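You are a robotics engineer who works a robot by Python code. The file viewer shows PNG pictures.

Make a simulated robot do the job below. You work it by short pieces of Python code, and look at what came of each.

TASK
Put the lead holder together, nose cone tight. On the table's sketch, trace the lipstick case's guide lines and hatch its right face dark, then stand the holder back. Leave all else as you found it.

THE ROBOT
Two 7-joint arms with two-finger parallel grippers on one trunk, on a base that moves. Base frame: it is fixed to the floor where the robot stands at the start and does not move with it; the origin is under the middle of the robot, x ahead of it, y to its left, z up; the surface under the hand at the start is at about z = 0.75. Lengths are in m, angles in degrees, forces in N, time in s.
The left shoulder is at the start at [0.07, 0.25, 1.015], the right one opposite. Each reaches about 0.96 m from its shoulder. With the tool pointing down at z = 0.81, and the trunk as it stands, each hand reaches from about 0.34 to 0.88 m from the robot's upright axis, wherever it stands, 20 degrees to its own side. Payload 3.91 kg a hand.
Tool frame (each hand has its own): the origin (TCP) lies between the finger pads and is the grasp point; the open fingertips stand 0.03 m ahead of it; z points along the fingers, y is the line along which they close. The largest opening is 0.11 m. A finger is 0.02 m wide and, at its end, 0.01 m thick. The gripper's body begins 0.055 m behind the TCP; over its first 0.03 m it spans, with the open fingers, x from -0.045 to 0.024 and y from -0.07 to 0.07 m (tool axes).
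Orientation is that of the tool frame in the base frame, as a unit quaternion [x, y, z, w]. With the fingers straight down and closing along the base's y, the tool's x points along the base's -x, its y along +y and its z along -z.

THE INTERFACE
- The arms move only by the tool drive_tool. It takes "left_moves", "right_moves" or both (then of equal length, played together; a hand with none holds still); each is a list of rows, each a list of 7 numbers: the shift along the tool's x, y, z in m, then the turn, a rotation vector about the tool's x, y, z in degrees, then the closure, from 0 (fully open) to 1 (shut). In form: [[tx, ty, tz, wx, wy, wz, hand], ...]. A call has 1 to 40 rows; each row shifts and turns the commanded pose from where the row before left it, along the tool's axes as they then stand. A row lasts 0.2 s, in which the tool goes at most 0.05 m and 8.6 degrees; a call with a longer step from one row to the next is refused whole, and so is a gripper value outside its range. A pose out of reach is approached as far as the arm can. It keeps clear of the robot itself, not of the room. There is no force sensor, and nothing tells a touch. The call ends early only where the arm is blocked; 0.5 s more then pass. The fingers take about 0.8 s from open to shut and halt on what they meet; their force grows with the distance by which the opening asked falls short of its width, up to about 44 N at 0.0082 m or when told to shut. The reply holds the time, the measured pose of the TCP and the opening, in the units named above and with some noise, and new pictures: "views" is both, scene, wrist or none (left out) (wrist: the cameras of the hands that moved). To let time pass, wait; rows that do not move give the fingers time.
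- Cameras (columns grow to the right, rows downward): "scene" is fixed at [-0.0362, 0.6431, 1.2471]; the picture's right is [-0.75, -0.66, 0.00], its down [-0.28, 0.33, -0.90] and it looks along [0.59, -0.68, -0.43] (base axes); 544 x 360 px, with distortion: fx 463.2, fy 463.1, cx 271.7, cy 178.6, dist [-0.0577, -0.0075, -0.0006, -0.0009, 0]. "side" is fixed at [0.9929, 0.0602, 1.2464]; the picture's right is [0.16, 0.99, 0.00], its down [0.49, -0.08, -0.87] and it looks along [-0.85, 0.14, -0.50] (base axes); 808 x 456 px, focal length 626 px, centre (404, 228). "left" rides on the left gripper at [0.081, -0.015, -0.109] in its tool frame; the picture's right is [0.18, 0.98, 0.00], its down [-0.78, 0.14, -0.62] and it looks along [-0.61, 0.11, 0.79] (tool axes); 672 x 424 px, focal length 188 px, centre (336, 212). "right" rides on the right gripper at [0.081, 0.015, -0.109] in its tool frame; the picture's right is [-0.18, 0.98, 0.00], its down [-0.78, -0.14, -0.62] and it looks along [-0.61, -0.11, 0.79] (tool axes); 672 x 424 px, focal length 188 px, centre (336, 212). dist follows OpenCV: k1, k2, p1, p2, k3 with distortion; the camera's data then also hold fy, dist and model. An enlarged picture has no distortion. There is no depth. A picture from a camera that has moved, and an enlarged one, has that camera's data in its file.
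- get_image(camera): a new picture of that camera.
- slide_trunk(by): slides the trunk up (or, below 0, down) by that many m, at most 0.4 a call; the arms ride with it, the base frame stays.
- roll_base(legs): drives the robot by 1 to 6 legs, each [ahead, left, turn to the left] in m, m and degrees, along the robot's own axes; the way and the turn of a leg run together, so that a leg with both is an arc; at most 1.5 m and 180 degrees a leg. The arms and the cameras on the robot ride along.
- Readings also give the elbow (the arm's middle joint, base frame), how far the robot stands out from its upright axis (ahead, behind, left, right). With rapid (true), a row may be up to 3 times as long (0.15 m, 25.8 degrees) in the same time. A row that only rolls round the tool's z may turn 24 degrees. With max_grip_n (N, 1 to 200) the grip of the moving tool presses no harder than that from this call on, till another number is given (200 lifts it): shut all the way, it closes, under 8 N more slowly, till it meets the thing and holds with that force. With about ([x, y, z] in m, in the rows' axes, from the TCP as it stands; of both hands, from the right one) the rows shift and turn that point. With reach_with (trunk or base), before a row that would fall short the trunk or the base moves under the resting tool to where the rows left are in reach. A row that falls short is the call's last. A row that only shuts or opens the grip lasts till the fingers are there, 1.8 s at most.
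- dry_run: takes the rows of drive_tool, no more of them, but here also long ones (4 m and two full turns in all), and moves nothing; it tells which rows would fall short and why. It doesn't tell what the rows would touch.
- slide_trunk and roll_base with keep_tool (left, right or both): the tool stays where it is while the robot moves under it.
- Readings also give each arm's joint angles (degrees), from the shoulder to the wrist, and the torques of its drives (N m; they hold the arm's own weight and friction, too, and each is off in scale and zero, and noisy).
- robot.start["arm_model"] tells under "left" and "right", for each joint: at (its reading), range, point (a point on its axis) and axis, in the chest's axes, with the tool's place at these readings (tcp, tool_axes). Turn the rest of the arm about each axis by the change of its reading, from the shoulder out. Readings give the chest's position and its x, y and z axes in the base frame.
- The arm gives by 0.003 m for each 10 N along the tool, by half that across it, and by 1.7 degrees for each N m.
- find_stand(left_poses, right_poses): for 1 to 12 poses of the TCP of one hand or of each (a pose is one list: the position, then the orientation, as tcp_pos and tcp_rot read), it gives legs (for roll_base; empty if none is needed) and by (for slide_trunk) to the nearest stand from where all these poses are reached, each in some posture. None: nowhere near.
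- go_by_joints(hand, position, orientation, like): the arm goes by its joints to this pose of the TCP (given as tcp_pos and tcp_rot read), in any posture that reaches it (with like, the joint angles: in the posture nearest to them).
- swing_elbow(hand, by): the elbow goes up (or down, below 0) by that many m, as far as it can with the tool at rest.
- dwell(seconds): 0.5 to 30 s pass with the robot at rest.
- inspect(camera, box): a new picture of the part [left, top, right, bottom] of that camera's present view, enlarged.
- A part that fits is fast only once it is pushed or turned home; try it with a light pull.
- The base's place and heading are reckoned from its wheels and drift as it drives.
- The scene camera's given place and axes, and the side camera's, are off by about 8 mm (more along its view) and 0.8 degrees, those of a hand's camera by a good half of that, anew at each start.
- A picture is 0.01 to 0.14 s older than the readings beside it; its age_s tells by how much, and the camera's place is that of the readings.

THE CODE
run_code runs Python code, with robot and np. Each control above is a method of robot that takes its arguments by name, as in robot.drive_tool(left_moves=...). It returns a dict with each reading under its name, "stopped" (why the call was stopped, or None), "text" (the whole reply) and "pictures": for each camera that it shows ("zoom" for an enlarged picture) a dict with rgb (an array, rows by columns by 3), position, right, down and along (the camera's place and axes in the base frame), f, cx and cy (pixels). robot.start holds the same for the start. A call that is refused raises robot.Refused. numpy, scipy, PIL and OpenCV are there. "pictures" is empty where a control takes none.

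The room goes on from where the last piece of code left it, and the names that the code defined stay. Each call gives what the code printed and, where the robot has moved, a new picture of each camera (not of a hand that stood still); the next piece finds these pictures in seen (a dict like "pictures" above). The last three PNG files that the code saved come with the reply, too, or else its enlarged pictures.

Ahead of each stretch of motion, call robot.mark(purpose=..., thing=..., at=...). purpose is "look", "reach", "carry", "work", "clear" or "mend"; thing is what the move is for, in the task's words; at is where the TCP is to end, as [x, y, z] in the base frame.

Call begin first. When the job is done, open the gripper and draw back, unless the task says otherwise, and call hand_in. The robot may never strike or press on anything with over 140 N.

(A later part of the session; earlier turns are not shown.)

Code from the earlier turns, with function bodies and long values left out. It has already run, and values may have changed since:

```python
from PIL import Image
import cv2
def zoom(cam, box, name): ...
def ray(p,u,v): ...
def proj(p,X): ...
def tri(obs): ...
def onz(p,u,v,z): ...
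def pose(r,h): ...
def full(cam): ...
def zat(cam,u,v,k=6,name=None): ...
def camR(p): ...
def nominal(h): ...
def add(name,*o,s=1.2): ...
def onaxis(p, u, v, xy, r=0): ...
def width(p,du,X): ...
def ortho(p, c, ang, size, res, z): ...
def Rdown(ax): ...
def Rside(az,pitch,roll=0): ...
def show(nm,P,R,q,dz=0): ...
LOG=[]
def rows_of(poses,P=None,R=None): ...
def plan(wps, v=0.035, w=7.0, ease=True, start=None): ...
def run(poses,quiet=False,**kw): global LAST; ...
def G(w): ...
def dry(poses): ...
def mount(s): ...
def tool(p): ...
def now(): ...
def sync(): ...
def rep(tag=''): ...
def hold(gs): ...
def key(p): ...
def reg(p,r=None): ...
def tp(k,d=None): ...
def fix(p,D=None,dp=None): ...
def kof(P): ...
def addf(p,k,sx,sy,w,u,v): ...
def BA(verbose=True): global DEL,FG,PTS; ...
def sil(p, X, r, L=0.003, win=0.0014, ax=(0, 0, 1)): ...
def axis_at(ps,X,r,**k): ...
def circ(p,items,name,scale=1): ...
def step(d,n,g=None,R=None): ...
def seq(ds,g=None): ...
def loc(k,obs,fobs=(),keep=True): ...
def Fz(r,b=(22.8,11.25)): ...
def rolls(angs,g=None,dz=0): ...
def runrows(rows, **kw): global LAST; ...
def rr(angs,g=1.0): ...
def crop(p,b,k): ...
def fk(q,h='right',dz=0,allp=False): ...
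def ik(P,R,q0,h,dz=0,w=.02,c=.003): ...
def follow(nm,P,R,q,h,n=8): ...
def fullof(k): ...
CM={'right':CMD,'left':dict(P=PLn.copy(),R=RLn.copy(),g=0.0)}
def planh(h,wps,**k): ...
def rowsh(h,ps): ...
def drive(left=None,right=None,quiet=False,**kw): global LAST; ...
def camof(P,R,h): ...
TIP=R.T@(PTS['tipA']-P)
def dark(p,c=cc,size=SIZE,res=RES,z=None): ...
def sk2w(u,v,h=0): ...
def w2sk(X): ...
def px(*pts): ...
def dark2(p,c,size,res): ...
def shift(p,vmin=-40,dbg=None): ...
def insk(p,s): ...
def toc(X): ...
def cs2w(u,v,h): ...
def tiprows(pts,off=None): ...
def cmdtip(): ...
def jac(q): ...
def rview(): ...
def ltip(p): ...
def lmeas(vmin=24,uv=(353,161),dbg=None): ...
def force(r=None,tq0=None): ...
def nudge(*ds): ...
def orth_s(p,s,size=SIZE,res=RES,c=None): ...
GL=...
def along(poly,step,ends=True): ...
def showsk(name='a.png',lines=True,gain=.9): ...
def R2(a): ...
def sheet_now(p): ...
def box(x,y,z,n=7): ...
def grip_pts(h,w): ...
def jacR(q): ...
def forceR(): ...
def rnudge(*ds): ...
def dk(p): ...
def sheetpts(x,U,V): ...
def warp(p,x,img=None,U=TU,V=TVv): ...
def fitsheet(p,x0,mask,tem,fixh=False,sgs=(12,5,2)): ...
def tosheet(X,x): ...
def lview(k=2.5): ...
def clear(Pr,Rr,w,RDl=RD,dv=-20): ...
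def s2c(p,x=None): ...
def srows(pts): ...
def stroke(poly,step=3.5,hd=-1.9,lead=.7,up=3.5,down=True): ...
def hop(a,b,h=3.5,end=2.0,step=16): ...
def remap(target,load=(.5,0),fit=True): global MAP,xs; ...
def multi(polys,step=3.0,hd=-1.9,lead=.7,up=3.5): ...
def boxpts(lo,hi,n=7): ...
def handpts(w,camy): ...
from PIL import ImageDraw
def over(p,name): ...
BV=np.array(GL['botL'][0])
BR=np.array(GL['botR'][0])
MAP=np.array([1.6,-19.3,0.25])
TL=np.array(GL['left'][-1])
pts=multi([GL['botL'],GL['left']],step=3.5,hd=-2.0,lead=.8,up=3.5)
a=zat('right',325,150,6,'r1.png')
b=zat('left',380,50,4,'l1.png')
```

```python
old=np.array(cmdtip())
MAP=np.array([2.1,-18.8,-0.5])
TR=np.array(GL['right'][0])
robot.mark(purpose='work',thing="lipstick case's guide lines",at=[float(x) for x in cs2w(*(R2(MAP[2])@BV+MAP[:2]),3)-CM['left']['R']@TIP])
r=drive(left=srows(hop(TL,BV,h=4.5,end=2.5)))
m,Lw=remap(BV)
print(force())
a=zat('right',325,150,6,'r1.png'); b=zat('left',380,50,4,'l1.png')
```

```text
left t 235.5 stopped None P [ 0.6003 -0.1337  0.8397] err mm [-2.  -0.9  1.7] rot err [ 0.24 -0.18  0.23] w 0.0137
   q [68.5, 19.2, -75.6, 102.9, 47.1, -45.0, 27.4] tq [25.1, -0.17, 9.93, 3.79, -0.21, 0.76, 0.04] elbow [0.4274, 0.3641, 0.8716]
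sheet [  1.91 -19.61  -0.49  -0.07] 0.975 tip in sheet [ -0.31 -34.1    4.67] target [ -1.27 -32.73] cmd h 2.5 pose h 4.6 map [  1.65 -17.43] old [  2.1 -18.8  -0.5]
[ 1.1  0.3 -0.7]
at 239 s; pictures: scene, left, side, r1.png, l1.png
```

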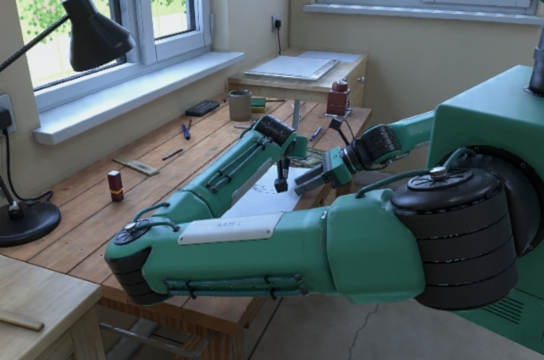

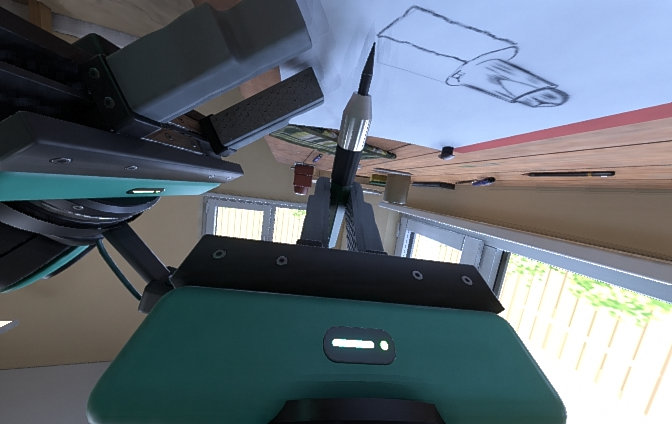

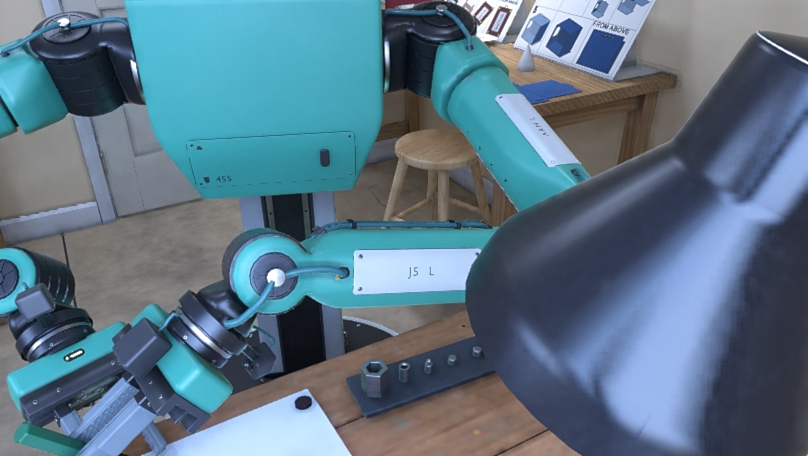

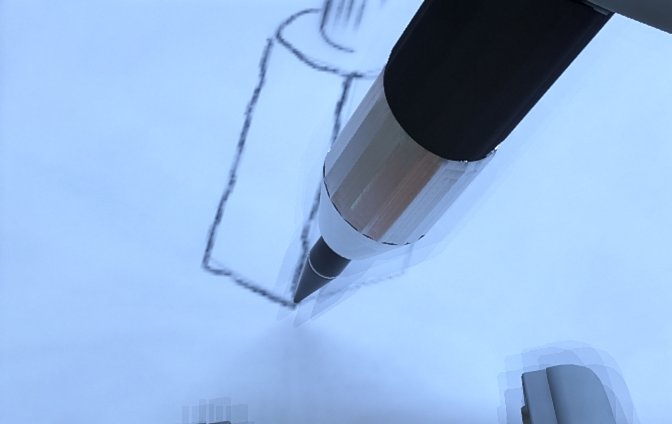

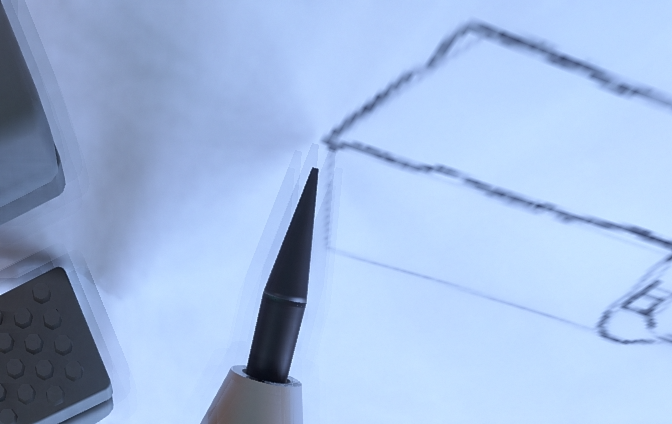

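```python
MAP=np.array([1.8,-18.2,-0.5])
robot.mark(purpose='work',thing="lipstick case's guide lines",at=[float(x) for x in cs2w(*(R2(MAP[2])@TR+MAP[:2]),3.5)-CM['left']['R']@TIP])
pts=multi([GL['botR'][::-1],GL['right'][::-1]],step=3.5,hd=-2.4,lead=.8,up=3.0)
print(len(pts))
r=drive(left=srows(pts))
m,Lw=remap(TR)
print(force(),forceR())
a=zat('right',325,150,6,'r1.png'); b=zat('left',350,50,4,'l1.png')
```

```text
29
left t 245.1 stopped None P [ 0.6622 -0.1288  0.8396] err mm [ 0.3 -1.1  1.1] rot err [ 0.22 -0.13  0.01] w 0.0137
   q [71.5, 18.1, -76.9, 92.2, 57.1, -38.9, 17.3] tq [26.98, -0.7, 10.56, 3.69, -0.04, 0.82, 0.1] elbow [0.4403, 0.356, 0.8924]
sheet [  1.96 -18.68  -0.56   1.17] 0.973 tip in sheet [17.61 24.53  3.  ] target [17.07 23.67] cmd h 3.0 pose h 4.17 map [  1.73 -19.04] old [  1.8 -18.2  -0.5]
[ 2.4  1.2 -3. ] [0.5 0.2 6.1]
at 245 s; pictures: scene, left, side, r1.png, l1.png
```

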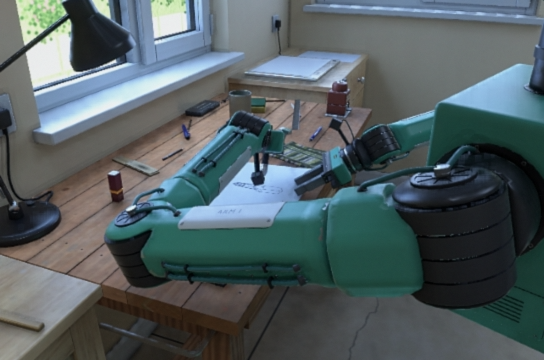

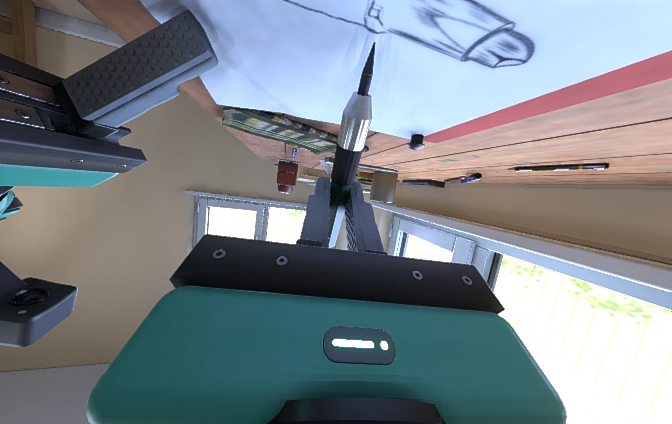

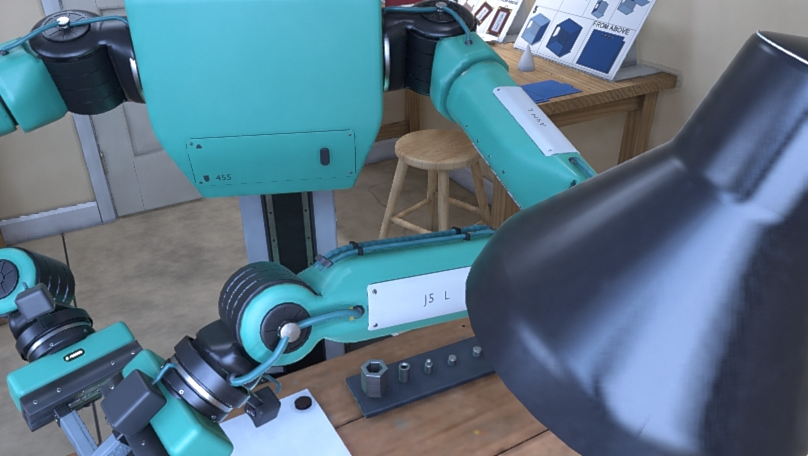

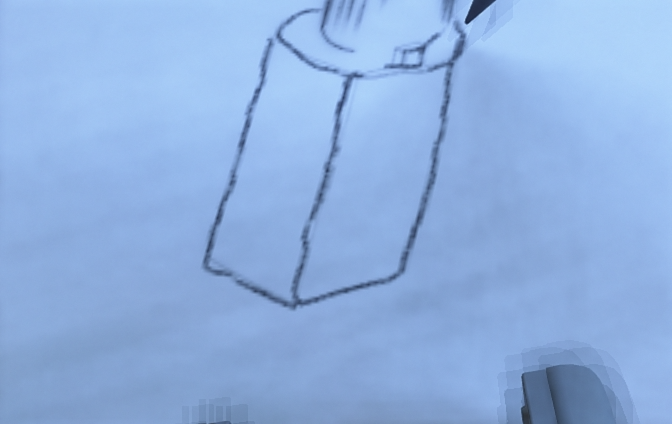

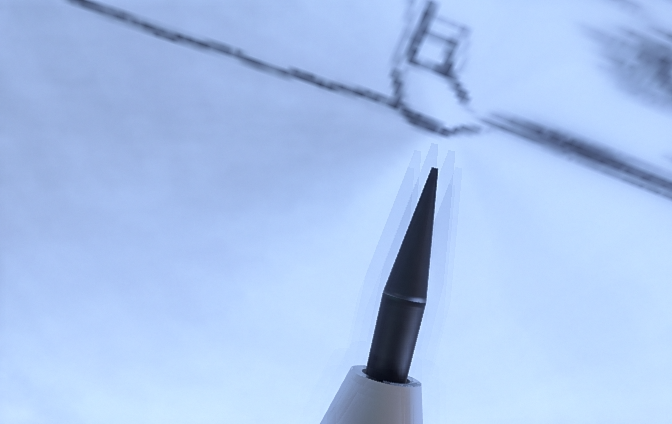

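```python
topR=np.array(GL['topR'],float)
def lane(s,mb=.6,mt=.4):
    b=BV+s*(BR-BV); ut=-0.07+s*(16.65+0.07); t=np.array([ut,np.interp(ut,topR[:,0],topR[:,1])])
    d=(t-b)/np.linalg.norm(t-b); return b+mb*d,t-mt*d,d
def sheetnow():
    c=cmdtip();return np.r_[R2(-MAP[2])@(c[:2]-MAP[:2]),c[2]]
def hatch(ss,hd=-2.4,lead=.8,rng=None):
    out=[];cur=sheetnow()[:2]
    for i,s in enumerate(ss):
        b,t,d=lane(s)
        if rng is not None and rng[i] is not None:
            L=t-b; b,t=b+rng[i][0]*L,b+rng[i][1]*L
        for f,h in ((.3,4.5),(.78,4.5),(1,2.5)): out.append((*(cur+(b-cur)*f),h))
        out+=[(*b,-.5),(*b,hd)]
        for f in (.08,.26,.45,.64,.82,.95,1): out.append((*(b+(t-b)*f+lead*d),hd))
        out.append((*(t+.3*d),3.0));cur=t
    return out
# still picture of the right hand's camera, laid flat on the sheet
HU,HV=np.meshgrid(np.arange(-24,24,.1),np.arange(34,-38,-.1))
def rflat(p,x):
    return warp(p,x,p['rgb'].astype(np.float32),HU,HV)[0]
def px(q): q=np.array(q,float);return np.stack([(q[...,0]+24)*10,(34-q[...,1])*10],-1)
Rv0=zat('right',325,146,6);reg(Rv0,LAST);RLAST=LAST
D=dk(Rv0);gp=np.vstack([along(GL[k],1.0,False) for k in ('centre','botL','left','topL','topR','right','botR','tailL')])
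def sc(y,sg):
    uv=proj(fix(Rv0),sheetpts(np.r_[y],gp[:,0],gp[:,1])).astype(np.float32)
    return -cv2.remap(cv2.GaussianBlur(D,(0,0),sg),uv[None,:,0],uv[None,:,1],cv2.INTER_LINEAR).mean()
from scipy.optimize import minimize
XR=np.array([2,-19.5,-.55,0.])
for sg in (12,6,3): XR=minimize(sc,XR,args=(sg,),method='Nelder-Mead',options=dict(initial_simplex=XR+np.vstack([np.zeros(4),np.eye(4)*.8]))).x
print('XR',XR)
def showflat(p,name,x=None):
    F=rflat(p,XR if x is None else x);im=Image.fromarray(F.clip(0,255).astype(np.uint8));im2=im.copy();d=ImageDraw.Draw(im2)
    for k,v in GL.items(): d.line([tuple(a) for a in px(v)],fill='red',width=1)
    Image.fromarray(np.hstack([np.array(im),np.array(im2)])).save(name);return F
def rview():
    p=zat('right',325,146,6);reg(p,RLAST);return p
F0=showflat(Rv0,'f0.png')
MAP=np.array([1.9,-18.5,-0.5])
robot.mark(purpose='work',thing="lipstick case's right face",at=[float(x) for x in cs2w(*(R2(MAP[2])@lane(.88)[1]+MAP[:2]),3)-CM['left']['R']@TIP])
pts=hatch([.955,.917,.88]);print(len(pts))
r=drive(left=srows(pts))
Rv=rview();F=showflat(Rv,'f1.png');print(force(),forceR())
```

```text
XR [  0.1352 -18.6223  -1.3225  -1.3053]
39
left t 253.6 stopped None P [ 0.657  -0.128   0.8373] err mm [ 0.8 -0.5 -1.2] rot err [ 0.22 -0.13  0.01] w 0.0137
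   q [72.0, 18.5, -77.7, 93.2, 56.3, -38.8, 18.9] tq [26.18, -0.78, 10.5, 3.88, -0.22, 0.89, 0.09] elbow [0.4393, 0.3573, 0.8943]
[ 1.3  0.6 -2.1] [ 0.3 -0.1  6.2]
at 254 s; pictures: scene, left, side, f0.png, f1.png
```

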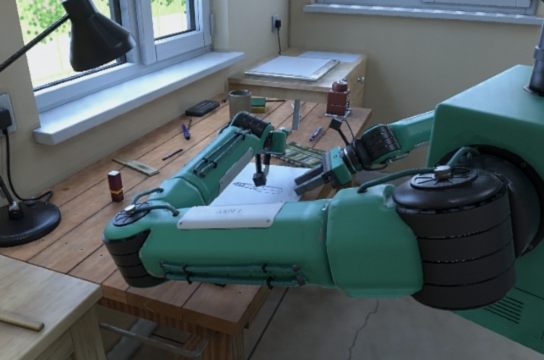

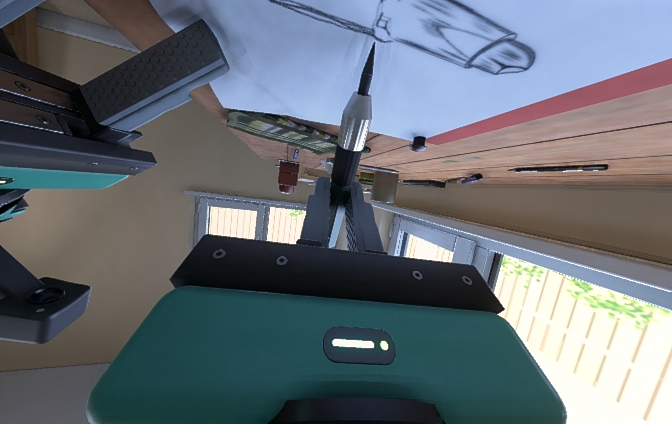

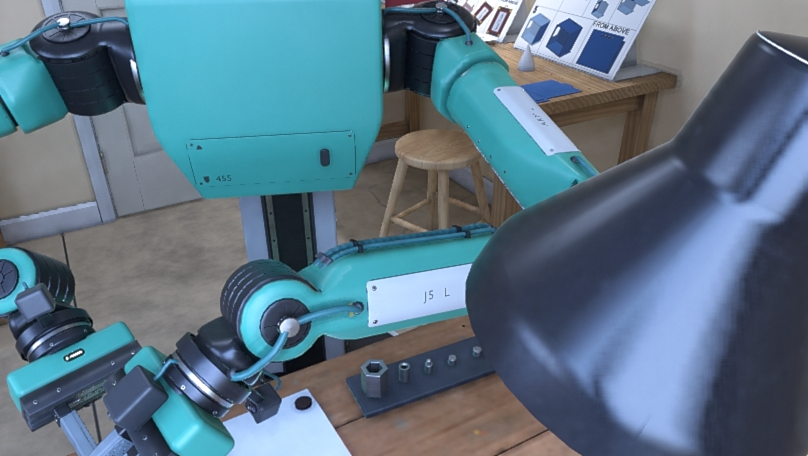

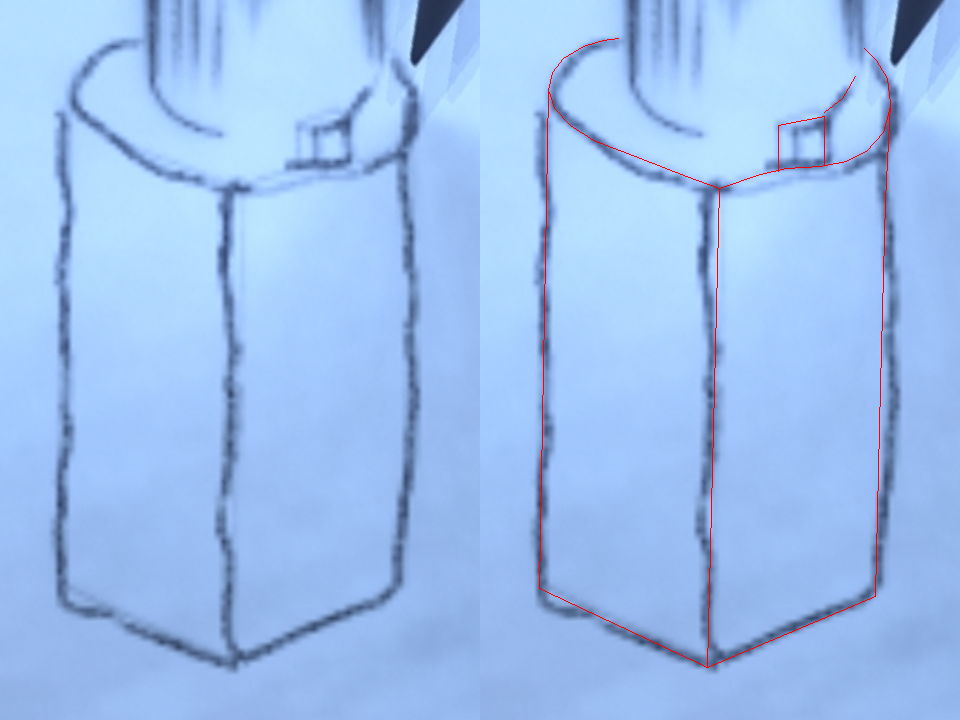

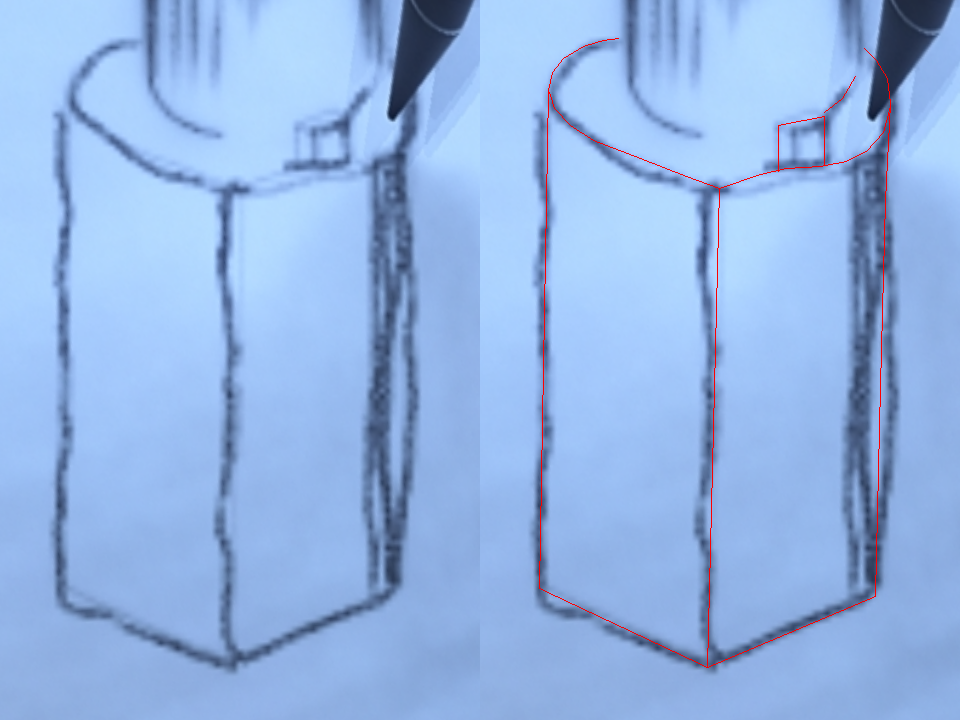

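```python
MAP=np.array([2.3,-18.5,-0.5])
robot.mark(purpose='work',thing="lipstick case's right face",at=[float(x) for x in cs2w(*(R2(MAP[2])@lane(.58)[1]+MAP[:2]),3)-CM['left']['R']@TIP])
Fs=[]
for ss in ([.975,.86,.825],[.79,.755,.72],[.685,.65,.615]):
    r=drive(left=srows(hatch(ss)),quiet=True)
    P,R=pose(r,'left');print('err',(toc(P+R@TIP)-cmdtip()).round(2),force(),forceR())
Rv=rview();F=showflat(Rv,'f1.png');b=zat('left',350,50,4,'l1.png')
```

```text
err [0.77 0.3  0.33] [ 1.4  0.6 -2.1] [ 0.6 -0.9  6.6]
err [ 0.01 -0.62 -1.06] [ 1.5  0.4 -2.1] [-0.   1.9  5.3]
err [ 0.64 -0.89  0.04] [ 2.   0.6 -2.3] [0.4 0.3 6. ]
at 282 s; pictures: scene, left, side, f1.png, l1.png
```

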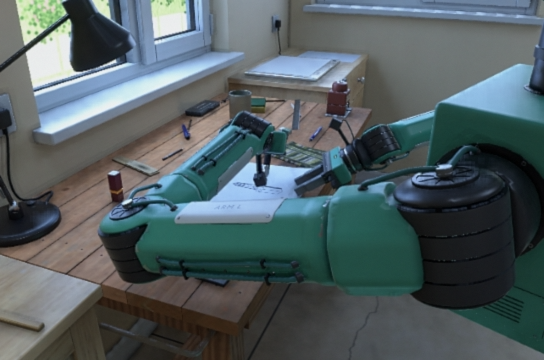

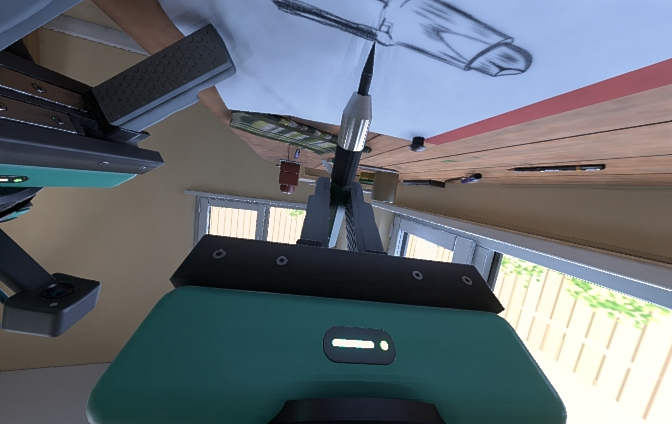

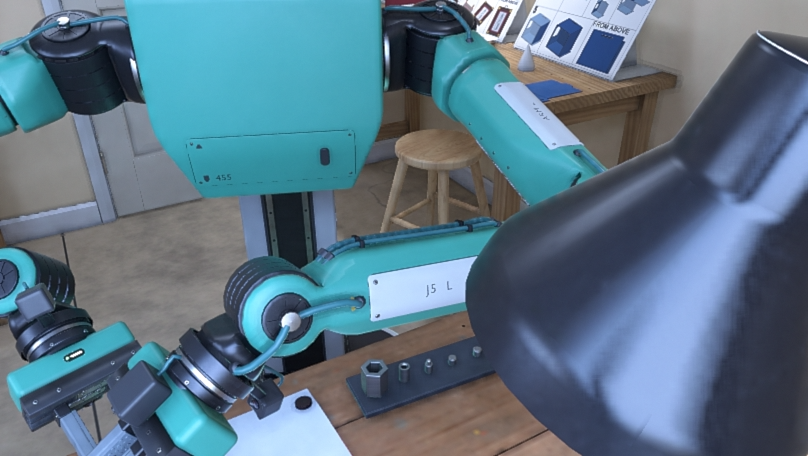

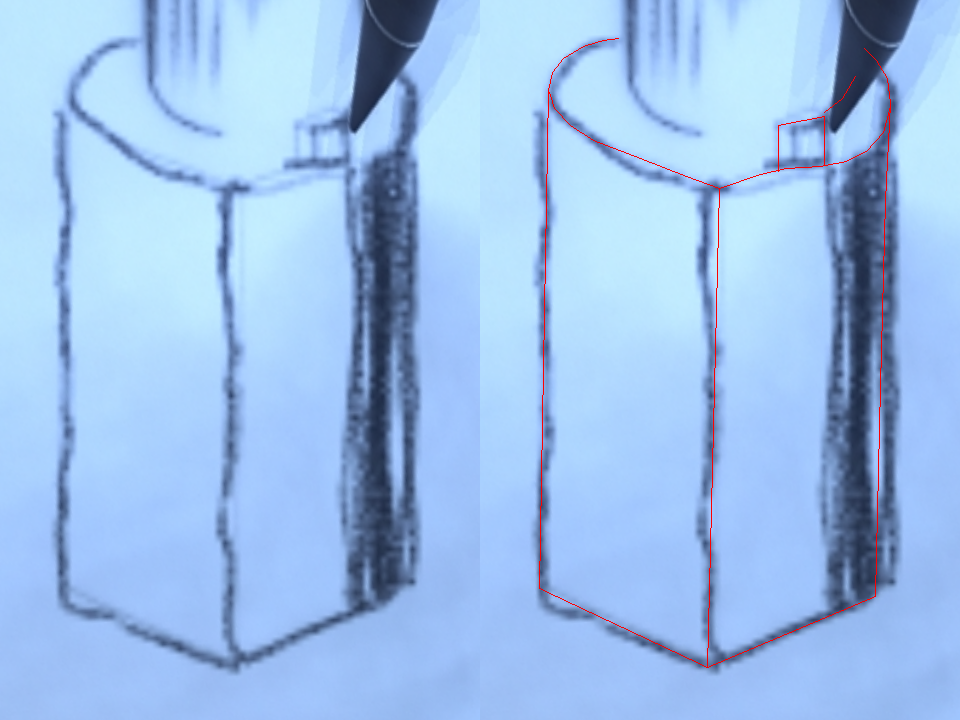

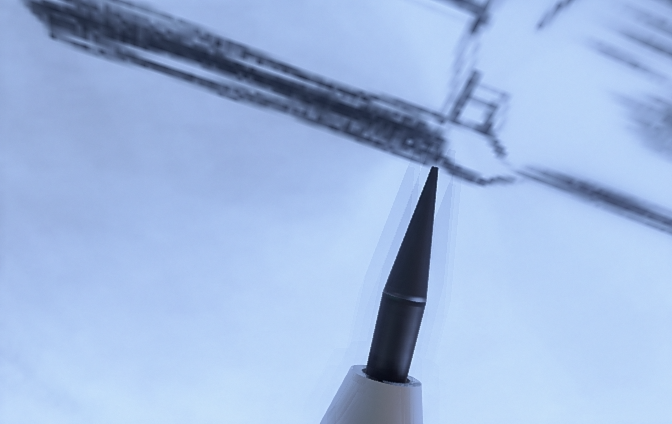

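```python
MAP=np.array([1.7,-18.6,-0.5])
robot.mark(purpose='work',thing="lipstick case's right face",at=[float(x) for x in cs2w(*(R2(MAP[2])@lane(.37)[1]+MAP[:2]),3)-CM['left']['R']@TIP])
for ss in ([.66,.625,.59],[.555,.52,.485],[.45,.415,.38]):
    r=drive(left=srows(hatch(ss,hd=-2.5)),quiet=True)
    P,R=pose(r,'left');print('err',(toc(P+R@TIP)-cmdtip()).round(2),force(),forceR())
Rv=rview();F=showflat(Rv,'f1.png');b=zat('left',350,50,4,'l1.png')
```

```text
err [ 0.84  0.91 -3.46] [ 1.1  0.3 -1.8] [-0.3  1.6  5.6]
err [1.6  1.   0.78] [ 1.2  0.4 -1.5] [ 0.3 -0.3  6.2]
err [ 1.79 -0.87 -0.86] [ 2.4  0.2 -2.9] [0.2 0.5 5.8]
at 309 s; pictures: scene, left, side, f1.png, l1.png
```

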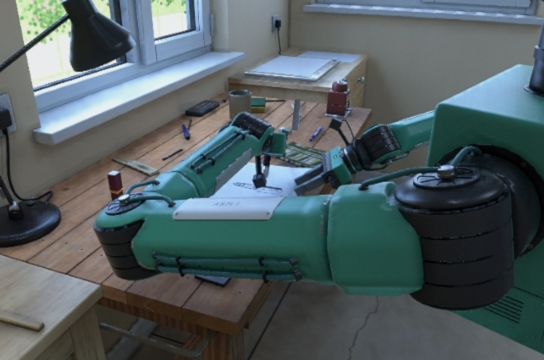

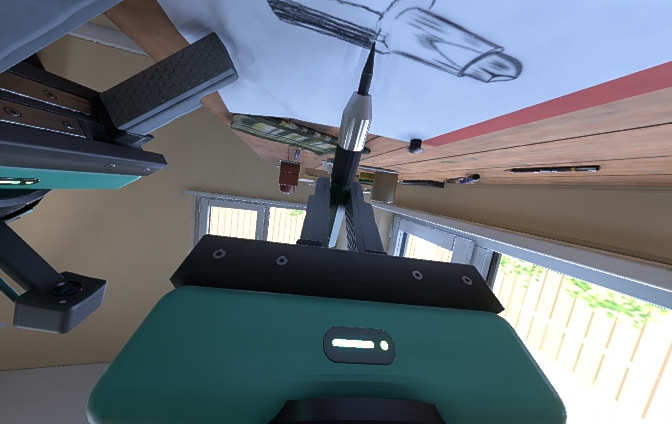

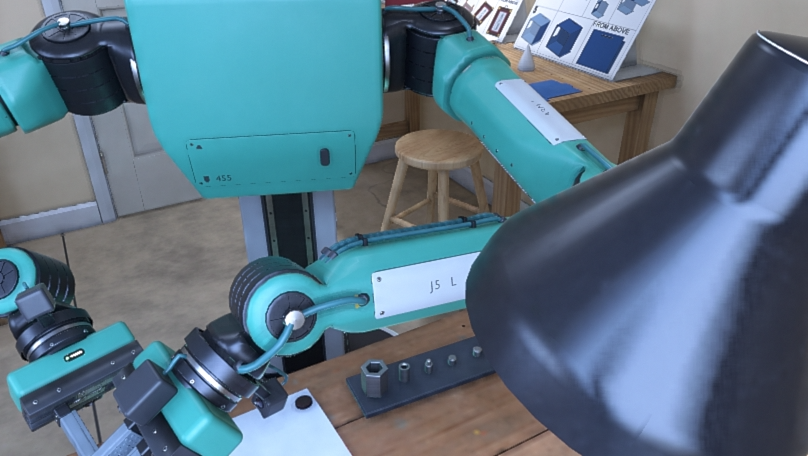

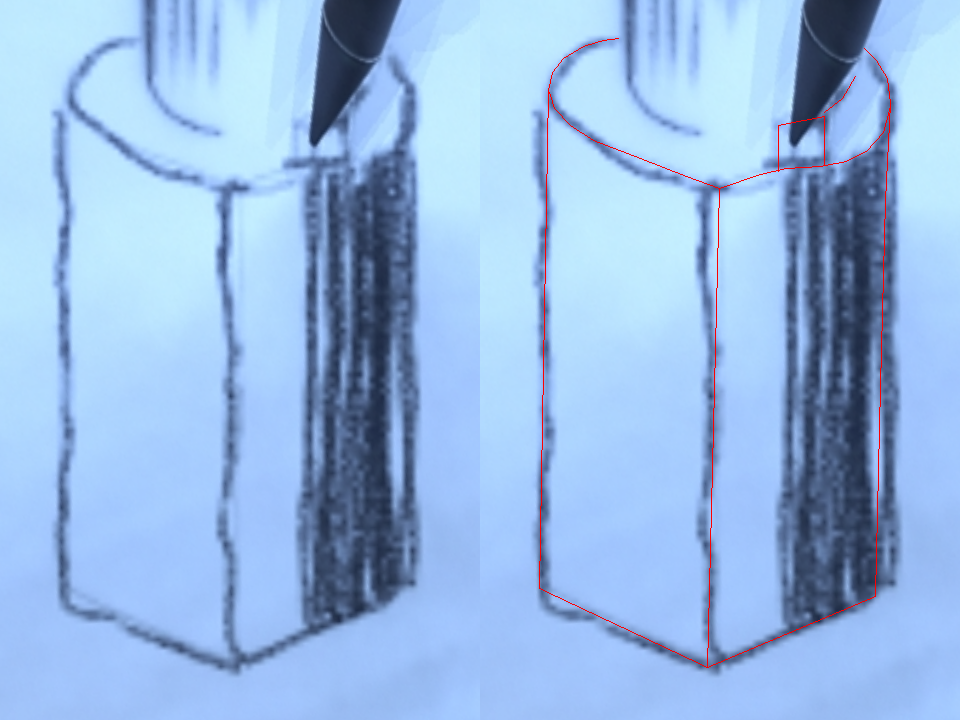

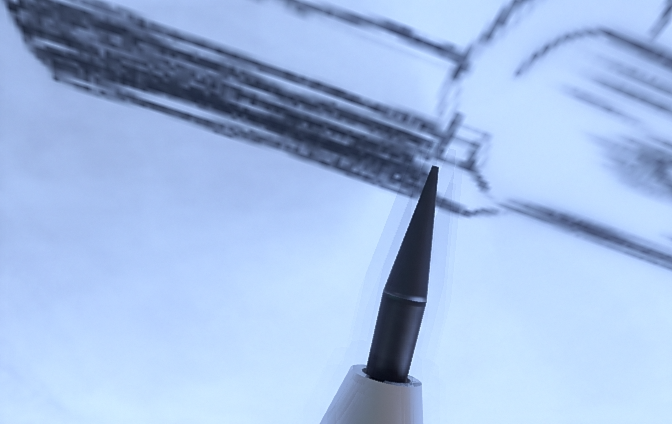

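```python
print(LAST['left_elbow'])
MAP=np.array([1.2,-18.5,-0.5])
robot.mark(purpose='work',thing="lipstick case's right face",at=[float(x) for x in cs2w(*(R2(MAP[2])@lane(.12)[1]+MAP[:2]),3)-CM['left']['R']@TIP])
for ss in ([.40,.365,.33],[.295,.26,.225],[.19,.155,.12]):
    r=drive(left=srows(hatch(ss,hd=-2.5)),quiet=True)
    P,R=pose(r,'left');print('err',(toc(P+R@TIP)-cmdtip()).round(2),force(),forceR(),r['left_elbow'])
Rv=rview();F=showflat(Rv,'f1.png');b=zat('left',350,50,4,'l1.png')
```

```text
[0.4369, 0.3675, 0.9132]
err [ 0.42  2.32 -0.66] [ 2.5  0.6 -3. ] [ 0.3 -0.6  6.2] [0.4412, 0.3698, 0.9147]
err [ 2.96  2.51 -0.66] [ 2.1  0.4 -2.8] [-0.1  0.3  6. ] [0.4362, 0.3703, 0.9205]
err [1.34 0.52 0.44] [ 1.7 -0.  -2.5] [ 0.4 -0.5  6.4] [0.4421, 0.3769, 0.924]
at 336 s; pictures: scene, left, side, f1.png, l1.png
```

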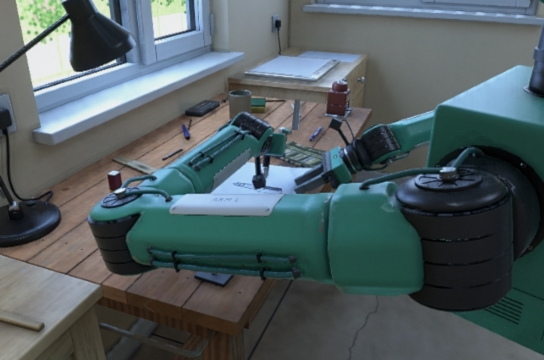

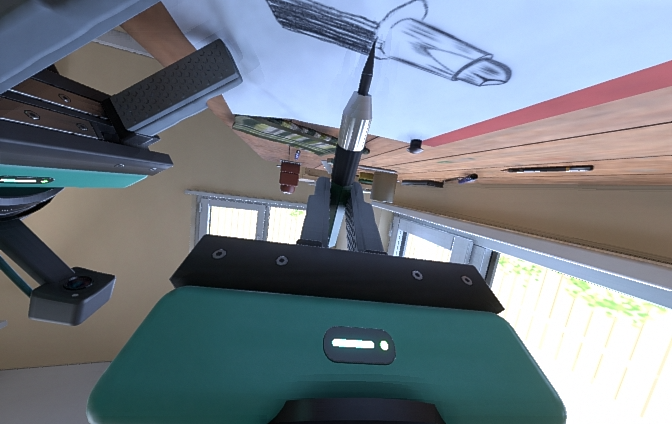

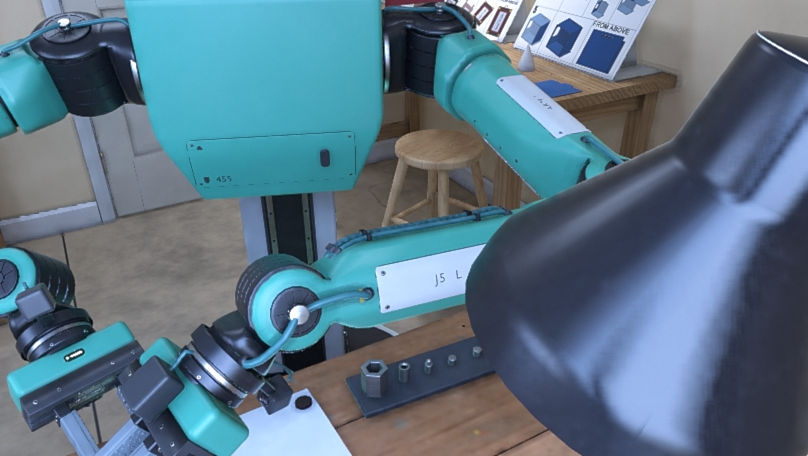

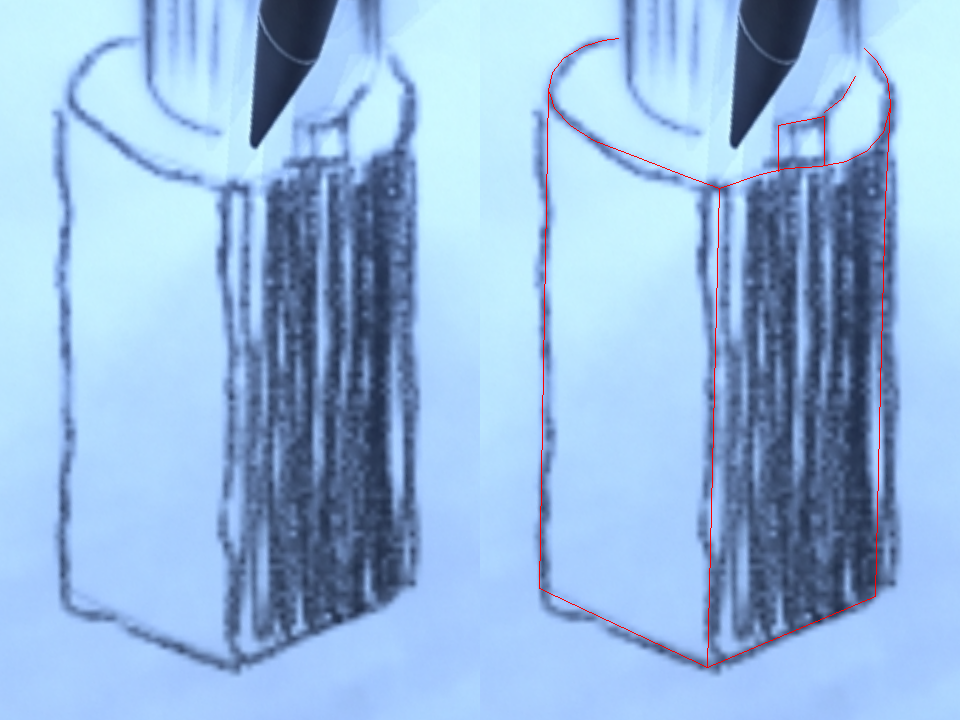

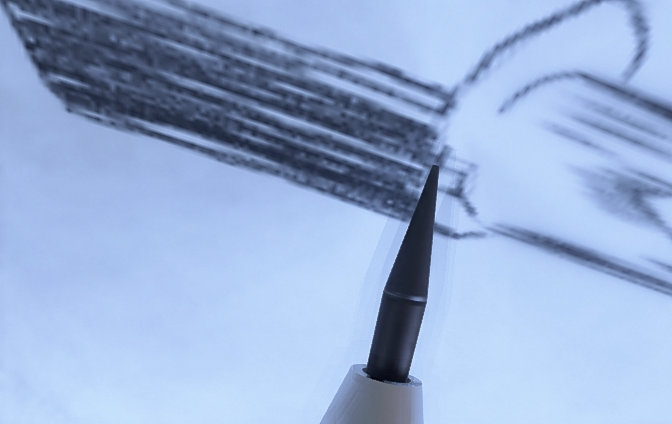

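```python
def tone(F,show=True):
    g=F[...,:2].mean(-1)
    # paper level from the bare strips left and right of the face
    l=np.median(g[:,130:200],1);r_=np.median(g[:,440:470],1)
    l=cv2.GaussianBlur(l[:,None].astype(np.float32),(0,0),25)[:,0];r_=cv2.GaussianBlur(r_[:,None].astype(np.float32),(0,0),25)[:,0]
    bg=l[:,None]+(r_-l)[:,None]*((np.arange(g.shape[1])-165)/290)[None]
    D=(1-g/bg).astype(np.float32)
    S=np.arange(0,1.001,.0125);Tt=np.linspace(0,1,96)
    pts=np.array([[lane(s,0,0)[0]+t*(lane(s,0,0)[1]-lane(s,0,0)[0]) for s in S] for t in Tt]);uv=px(pts).astype(np.float32)
    M=cv2.remap(D,uv[...,0],uv[...,1],cv2.INTER_LINEAR)
    if show:
        print('mean',M.mean().round(3),'pcts',np.percentile(M,[5,10,25,50,75,95]).round(2))
        print('s    ',' '.join('%2d'%(s*100%100) for s in S[::2]))
        for k in range(7,-1,-1): print('t%.2f'%((k+.5)/8),' '.join('%2d'%max(0,x*100) for x in M[k*12:k*12+12].mean(0)[::2]))
    return M
M=tone(F)
```

```text
mean 0.501 pcts [0.14 0.23 0.4  0.54 0.63 0.73]
s      0  2  5  7 10 12 15 17 20 22 25 27 30 32 35 37 40 42 45 47 50 52 55 57 60 62 65 67 70 72 75 77 80 82 85 87 90 92 95 97  0
t0.94 17 33 44 23 10  6 14 45 57 60 55 48 54 54 53 53 54 55 49 44 23 29 58 58 47 44 46 45 43 48 55 54 63 66 63 61 53 55 61 56 49
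t0.81 12 37 49 27  8  7 29 49 60 66 64 57 54 67 66 59 59 64 64 47 26 30 58 68 65 49 30 37 59 71 67 60 59 73 74 70 65 59 55 50 44
t0.69 25 26 33 38 22 20 29 45 58 64 52 33 56 57 56 55 65 72 68 51 17 26 44 61 68 61 45 33 57 71 70 60 56 67 75 76 73 59 51 49 51
t0.56 33 18 13 33 46 51 45 23 42 61 57 40 48 60 62 40 48 63 72 54 28 21 43 59 67 62 34 39 58 72 64 46 50 68 76 76 70 56 34 37 46
t0.44 38 21 26 38 48 47 37 39 50 60 35 34 46 49 58 57 56 61 69 49 22 30 55 68 64 45 44 54 61 63 59 55 61 71 76 75 68 50 24 18 33
t0.31 11  6 16 33 45 44 46 45 40 56 52 43 51 53 55 55 62 63 61 54 40 47 59 68 61 52 52 57 54 55 58 58 64 69 71 72 73 56 30  4  3
t0.19 38 45 46 43 28 34 44 20 11 28 58 61 59 56 51 50 54 60 66 56 54 60 65 66 59 54 47 51 47 48 59 62 64 64 63 67 70 70 66 41 32
t0.06 32 43 41 22 11  9 29 32 34 37 44 41 44 53 54 49 37 24 49 58 60 59 54 55 57 62 57 55 54 59 68 69 60 33 45 59 68 63 64 62 57
at 336 s; pictures: none, as the robot has not moved
```

```python
def lane(s,mb=.1,mt=.3):
    b=BV+s*(BR-BV); ut=-0.07+s*(16.65+0.07); t=np.array([ut,np.interp(ut,topR[:,0],topR[:,1])])
    d=(t-b)/np.linalg.norm(t-b); return b+mb*d,t-mt*d,d
MAP=np.array([1.5,-18.6,-0.5])
robot.mark(purpose='work',thing="lipstick case's right face",at=[float(x) for x in cs2w(*(R2(MAP[2])@lane(.5)[1]+MAP[:2]),3)-CM['left']['R']@TIP])
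for ss in ([.075,.11,.145],[.18,.24,.29],[.37,.47,.51]):
    r=drive(left=srows(hatch(ss,hd=-2.8)),quiet=True)
    P,R=pose(r,'left');print('err',(toc(P+R@TIP)-cmdtip()).round(2),force(),forceR(),r['left_elbow'])
Rv=rview();F=showflat(Rv,'f1.png');M=tone(F)
```

```text
err [ 2.67 -0.93  1.44] [ 2.1  0.4 -2.4] [0.1 1.3 5.5] [0.4417, 0.3762, 0.9328]
err [2.23 0.22 2.34] [ 1.3  0.3 -2.1] [0.1 1.5 5.5] [0.4456, 0.3738, 0.9341]
err [ 1.68 -1.03  2.41] [ 2.   0.1 -2.1] [ 0.6 -1.1  6.7] [0.4445, 0.3685, 0.9391]
mean 0.545 pcts [0.21 0.31 0.47 0.58 0.66 0.74]
s      0  2  5  7 10 12 15 17 20 22 25 27 30 32 35 37 40 42 45 47 50 52 55 57 60 62 65 67 70 72 75 77 80 82 85 87 90 92 95 97  0
t0.94 15 34 45 39 36 39 47 60 62 59 54 54 58 54 53 55 58 56 50 42 21 36 60 59 47 47 48 46 44 51 56 56 66 66 64 61 53 58 61 55 48
t0.81 14 45 60 36 14 12 40 61 68 71 69 63 61 66 64 61 64 67 63 40 22 32 62 70 64 50 33 45 63 74 69 61 64 75 75 71 66 60 56 50 46
t0.69 36 49 52 45 35 48 50 50 62 72 65 56 60 55 53 53 66 72 66 45 10 24 44 61 68 61 43 34 59 72 69 60 57 69 76 77 73 59 52 51 53
t0.56 30 22 27 56 64 63 54 38 56 69 67 54 58 63 60 37 48 63 71 50 23 20 43 59 67 58 30 38 59 71 63 43 51 69 77 76 69 54 33 38 48
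t0.44 36 23 41 60 67 61 42 43 57 70 60 59 58 56 60 57 57 62 69 45 21 29 56 68 63 43 44 53 60 62 57 54 62 72 76 75 67 48 22 18 34
t0.31 10  6 30 56 66 62 58 57 64 72 64 55 54 54 56 57 64 64 61 52 39 46 59 67 60 51 51 56 53 55 58 57 64 69 71 72 74 55 29  2  3
t0.19 40 45 48 55 54 58 62 61 61 64 68 65 59 55 52 60 64 65 66 55 54 60 66 67 60 54 47 51 47 48 60 62 64 63 62 66 70 70 64 38 30
t0.06 30 42 42 42 41 41 50 52 54 60 60 56 54 54 54 54 49 42 57 61 61 59 55 57 59 63 57 54 53 58 68 69 58 32 45 59 68 63 63 61 55
at 362 s; pictures: scene, left, side, f1.png
```

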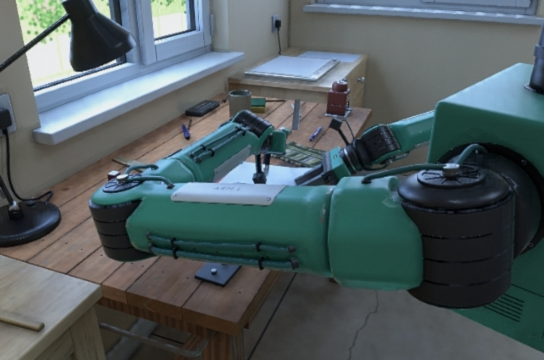

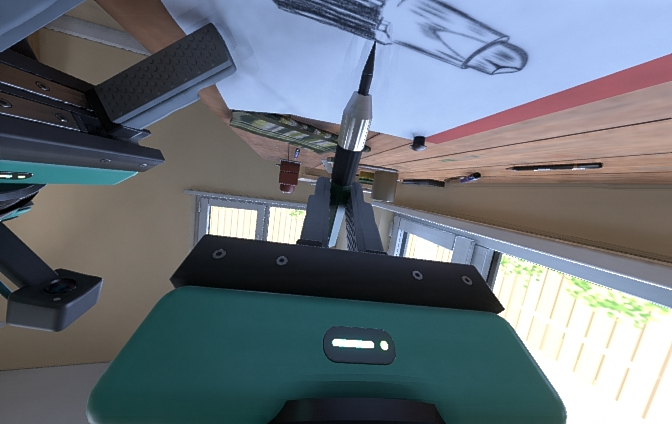

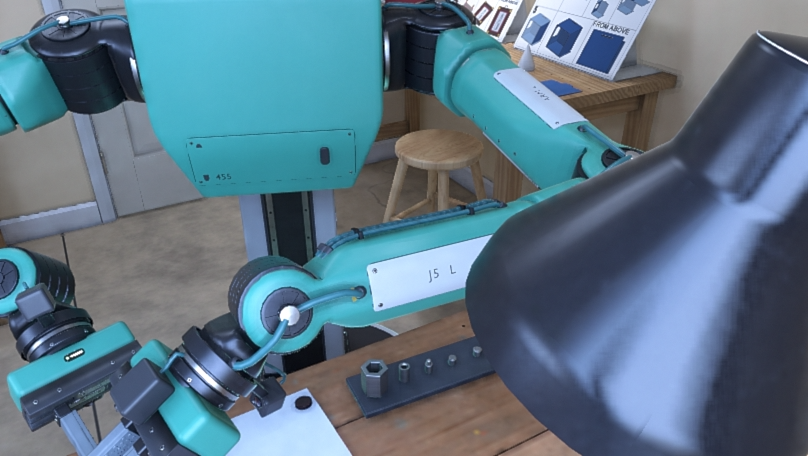

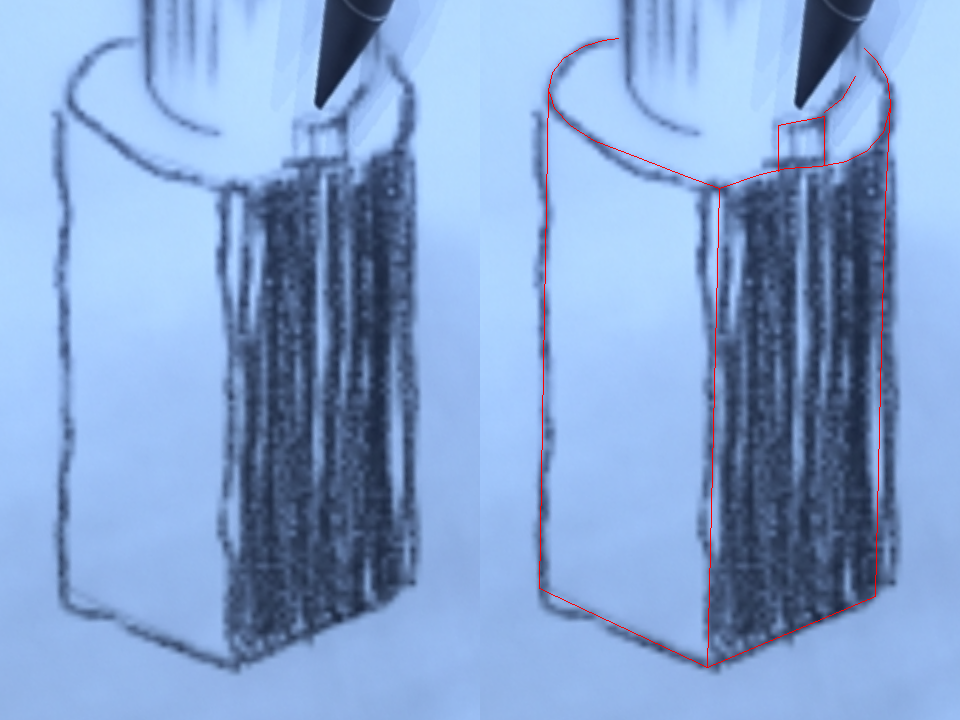

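```python
b=zat('left',380,50,4,'l1.png')
m,Lw=remap(lane(.51)[1])
print(sheetnow())
for cm,r in LOG[-24:]:
    P,R=pose(r,'left');c=cm['left'];print(r['time_s'],(toc(P+R@TIP)-toc(c['P']+c['R']@TIP)).round(2),np.round(r['left_elbow'],3),[k for k in r if 'chest' in k and 'pos' in k] and np.round(r[[k for k in r if 'chest' in k and 'pos' in k][0]],4))
print(LAST['text'])
```

```text
sheet [  1.41 -19.85  -0.15   0.31] 0.974 tip in sheet [10.38 17.72  5.16] target [ 8.45 16.97] cmd h 3.0 pose h 5.47 map [  0.18 -19.09] old [  1.5 -18.6  -0.5]
[ 8.4572 17.2716  3.    ]
155.4 [ 0.46 -1.79  0.55] [0.427 0.363 0.871] [ 0.0023 -0.001   1.0074]
156.7 [ 0.73 -1.48  1.05] [0.429 0.365 0.87 ] [ 0.0023 -0.001   1.0074]
160.5 [-1.21 -0.6   2.01] [0.428 0.374 0.883] [ 0.0022 -0.0011  1.012 ]
168.6 [-1.07 -1.09  0.76] [0.429 0.373 0.888] [ 0.0021 -0.0009  1.0121]
172.9 [-2.25 -1.1   0.11] [0.429 0.366 0.888] [ 0.0021 -0.0011  1.0121]
183.5 [1.56 0.27 0.58] [0.433 0.362 0.888] [ 0.0035 -0.0003  1.0102]
202.2 [1.11 0.63 0.96] [0.431 0.37  0.885] [ 0.0034 -0.0003  1.0101]
220.0 [-0.31 -1.03  0.4 ] [0.426 0.36  0.874] [ 0.0034 -0.0004  1.0098]
232.3 [ 1.89 -0.53  1.3 ] [0.428 0.391 0.891] [ 0.0031 -0.0003  1.0095]
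235.5 [-0.16 -1.96  1.8 ] [0.427 0.364 0.872] [ 0.0031 -0.0004  1.0096]
245.1 [0.96 0.16 1.21] [0.44  0.356 0.892] [ 0.0033 -0.001   1.0117]
253.6 [ 0.56  0.87 -1.09] [0.439 0.357 0.894] [ 0.0024 -0.0012  1.0103]
263.3 [0.77 0.3  0.33] [0.44  0.361 0.896] [ 0.003  -0.0012  1.0085]
271.9 [ 0.01 -0.62 -1.06] [0.44  0.359 0.903] [ 0.0036 -0.0018  1.0112]
280.5 [ 0.64 -0.89  0.04] [0.439 0.363 0.907] [ 0.0037 -0.0018  1.0115]
290.3 [ 0.84  0.91 -3.46] [0.44  0.363 0.905] [ 0.004  -0.0009  1.0092]
298.7 [1.6  1.   0.78] [0.438 0.367 0.91 ] [ 0.0037 -0.0005  1.0122]
307.3 [ 1.79 -0.87 -0.86] [0.437 0.368 0.913] [ 0.0032 -0.0003  1.0105]
317.8 [ 0.42  2.32 -0.66] [0.441 0.37  0.915] [ 0.0039 -0.001   1.0105]
326.0 [ 2.96  2.51 -0.66] [0.436 0.37  0.92 ] [ 0.0033 -0.0011  1.0091]
334.5 [1.34 0.52 0.44] [0.442 0.377 0.924] [ 0.0033 -0.0011  1.009 ]
344.5 [ 2.67 -0.93  1.44] [0.442 0.376 0.933] [ 0.003  -0.0005  1.0101]
352.8 [2.23 0.22 2.34] [0.446 0.374 0.934] [ 0.0032 -0.0006  1.011 ]
361.1 [ 1.68 -1.03  2.41] [0.444 0.368 0.939] [ 0.004  -0.0004  1.0126]
time_s: 361.1
left_tcp_pos: [0.6517, -0.1243, 0.8408]
left_tcp_rot: [0.434, 0.75, -0.248, 0.433]
left_gripper_width: 0.0137
left_joint angles: [78.7, 20.2, -86.4, 94.4, 56.7, -33.2, 26.0]
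left_joint torques: [26.51, 0.56, 10.53, 1.95, -0.17, 0.78, 0.04]
left_elbow: [0.4445, 0.3685, 0.9391]
right_tcp_pos: [0.5441, -0.1445, 0.7749]
right_tcp_rot: [0.824, 0.286, 0.462, -0.16]
right_gripper_width: 0.0393
right_joint angles: [64.6, 59.1, -85.7, 128.6, -156.3, 39.6, 55.6]
right_joint torques: [12.38, 6.55, 7.73, 5.54, -0.03, -0.39, -0.27]
right_elbow: [0.2719, -0.5809, 0.9178]
left joints allow a turn about the tool's z of: [360.0, -190.0]
trunk travel left (down, up): [-0.446, 0.494]
robot x, y, heading: [0.0016, 0.0034, -0.0]
stands out: [0.683, 0.29, 0.435, 0.653]
chest position: [0.004, -0.0004, 1.0126]
chest axes: [[1.0, 0.0, -0.0032], [0.0, 1.0, 0.0009], [0.0032, -0.0009, 1.0]]
at 363 s; pictures: l1.png
```

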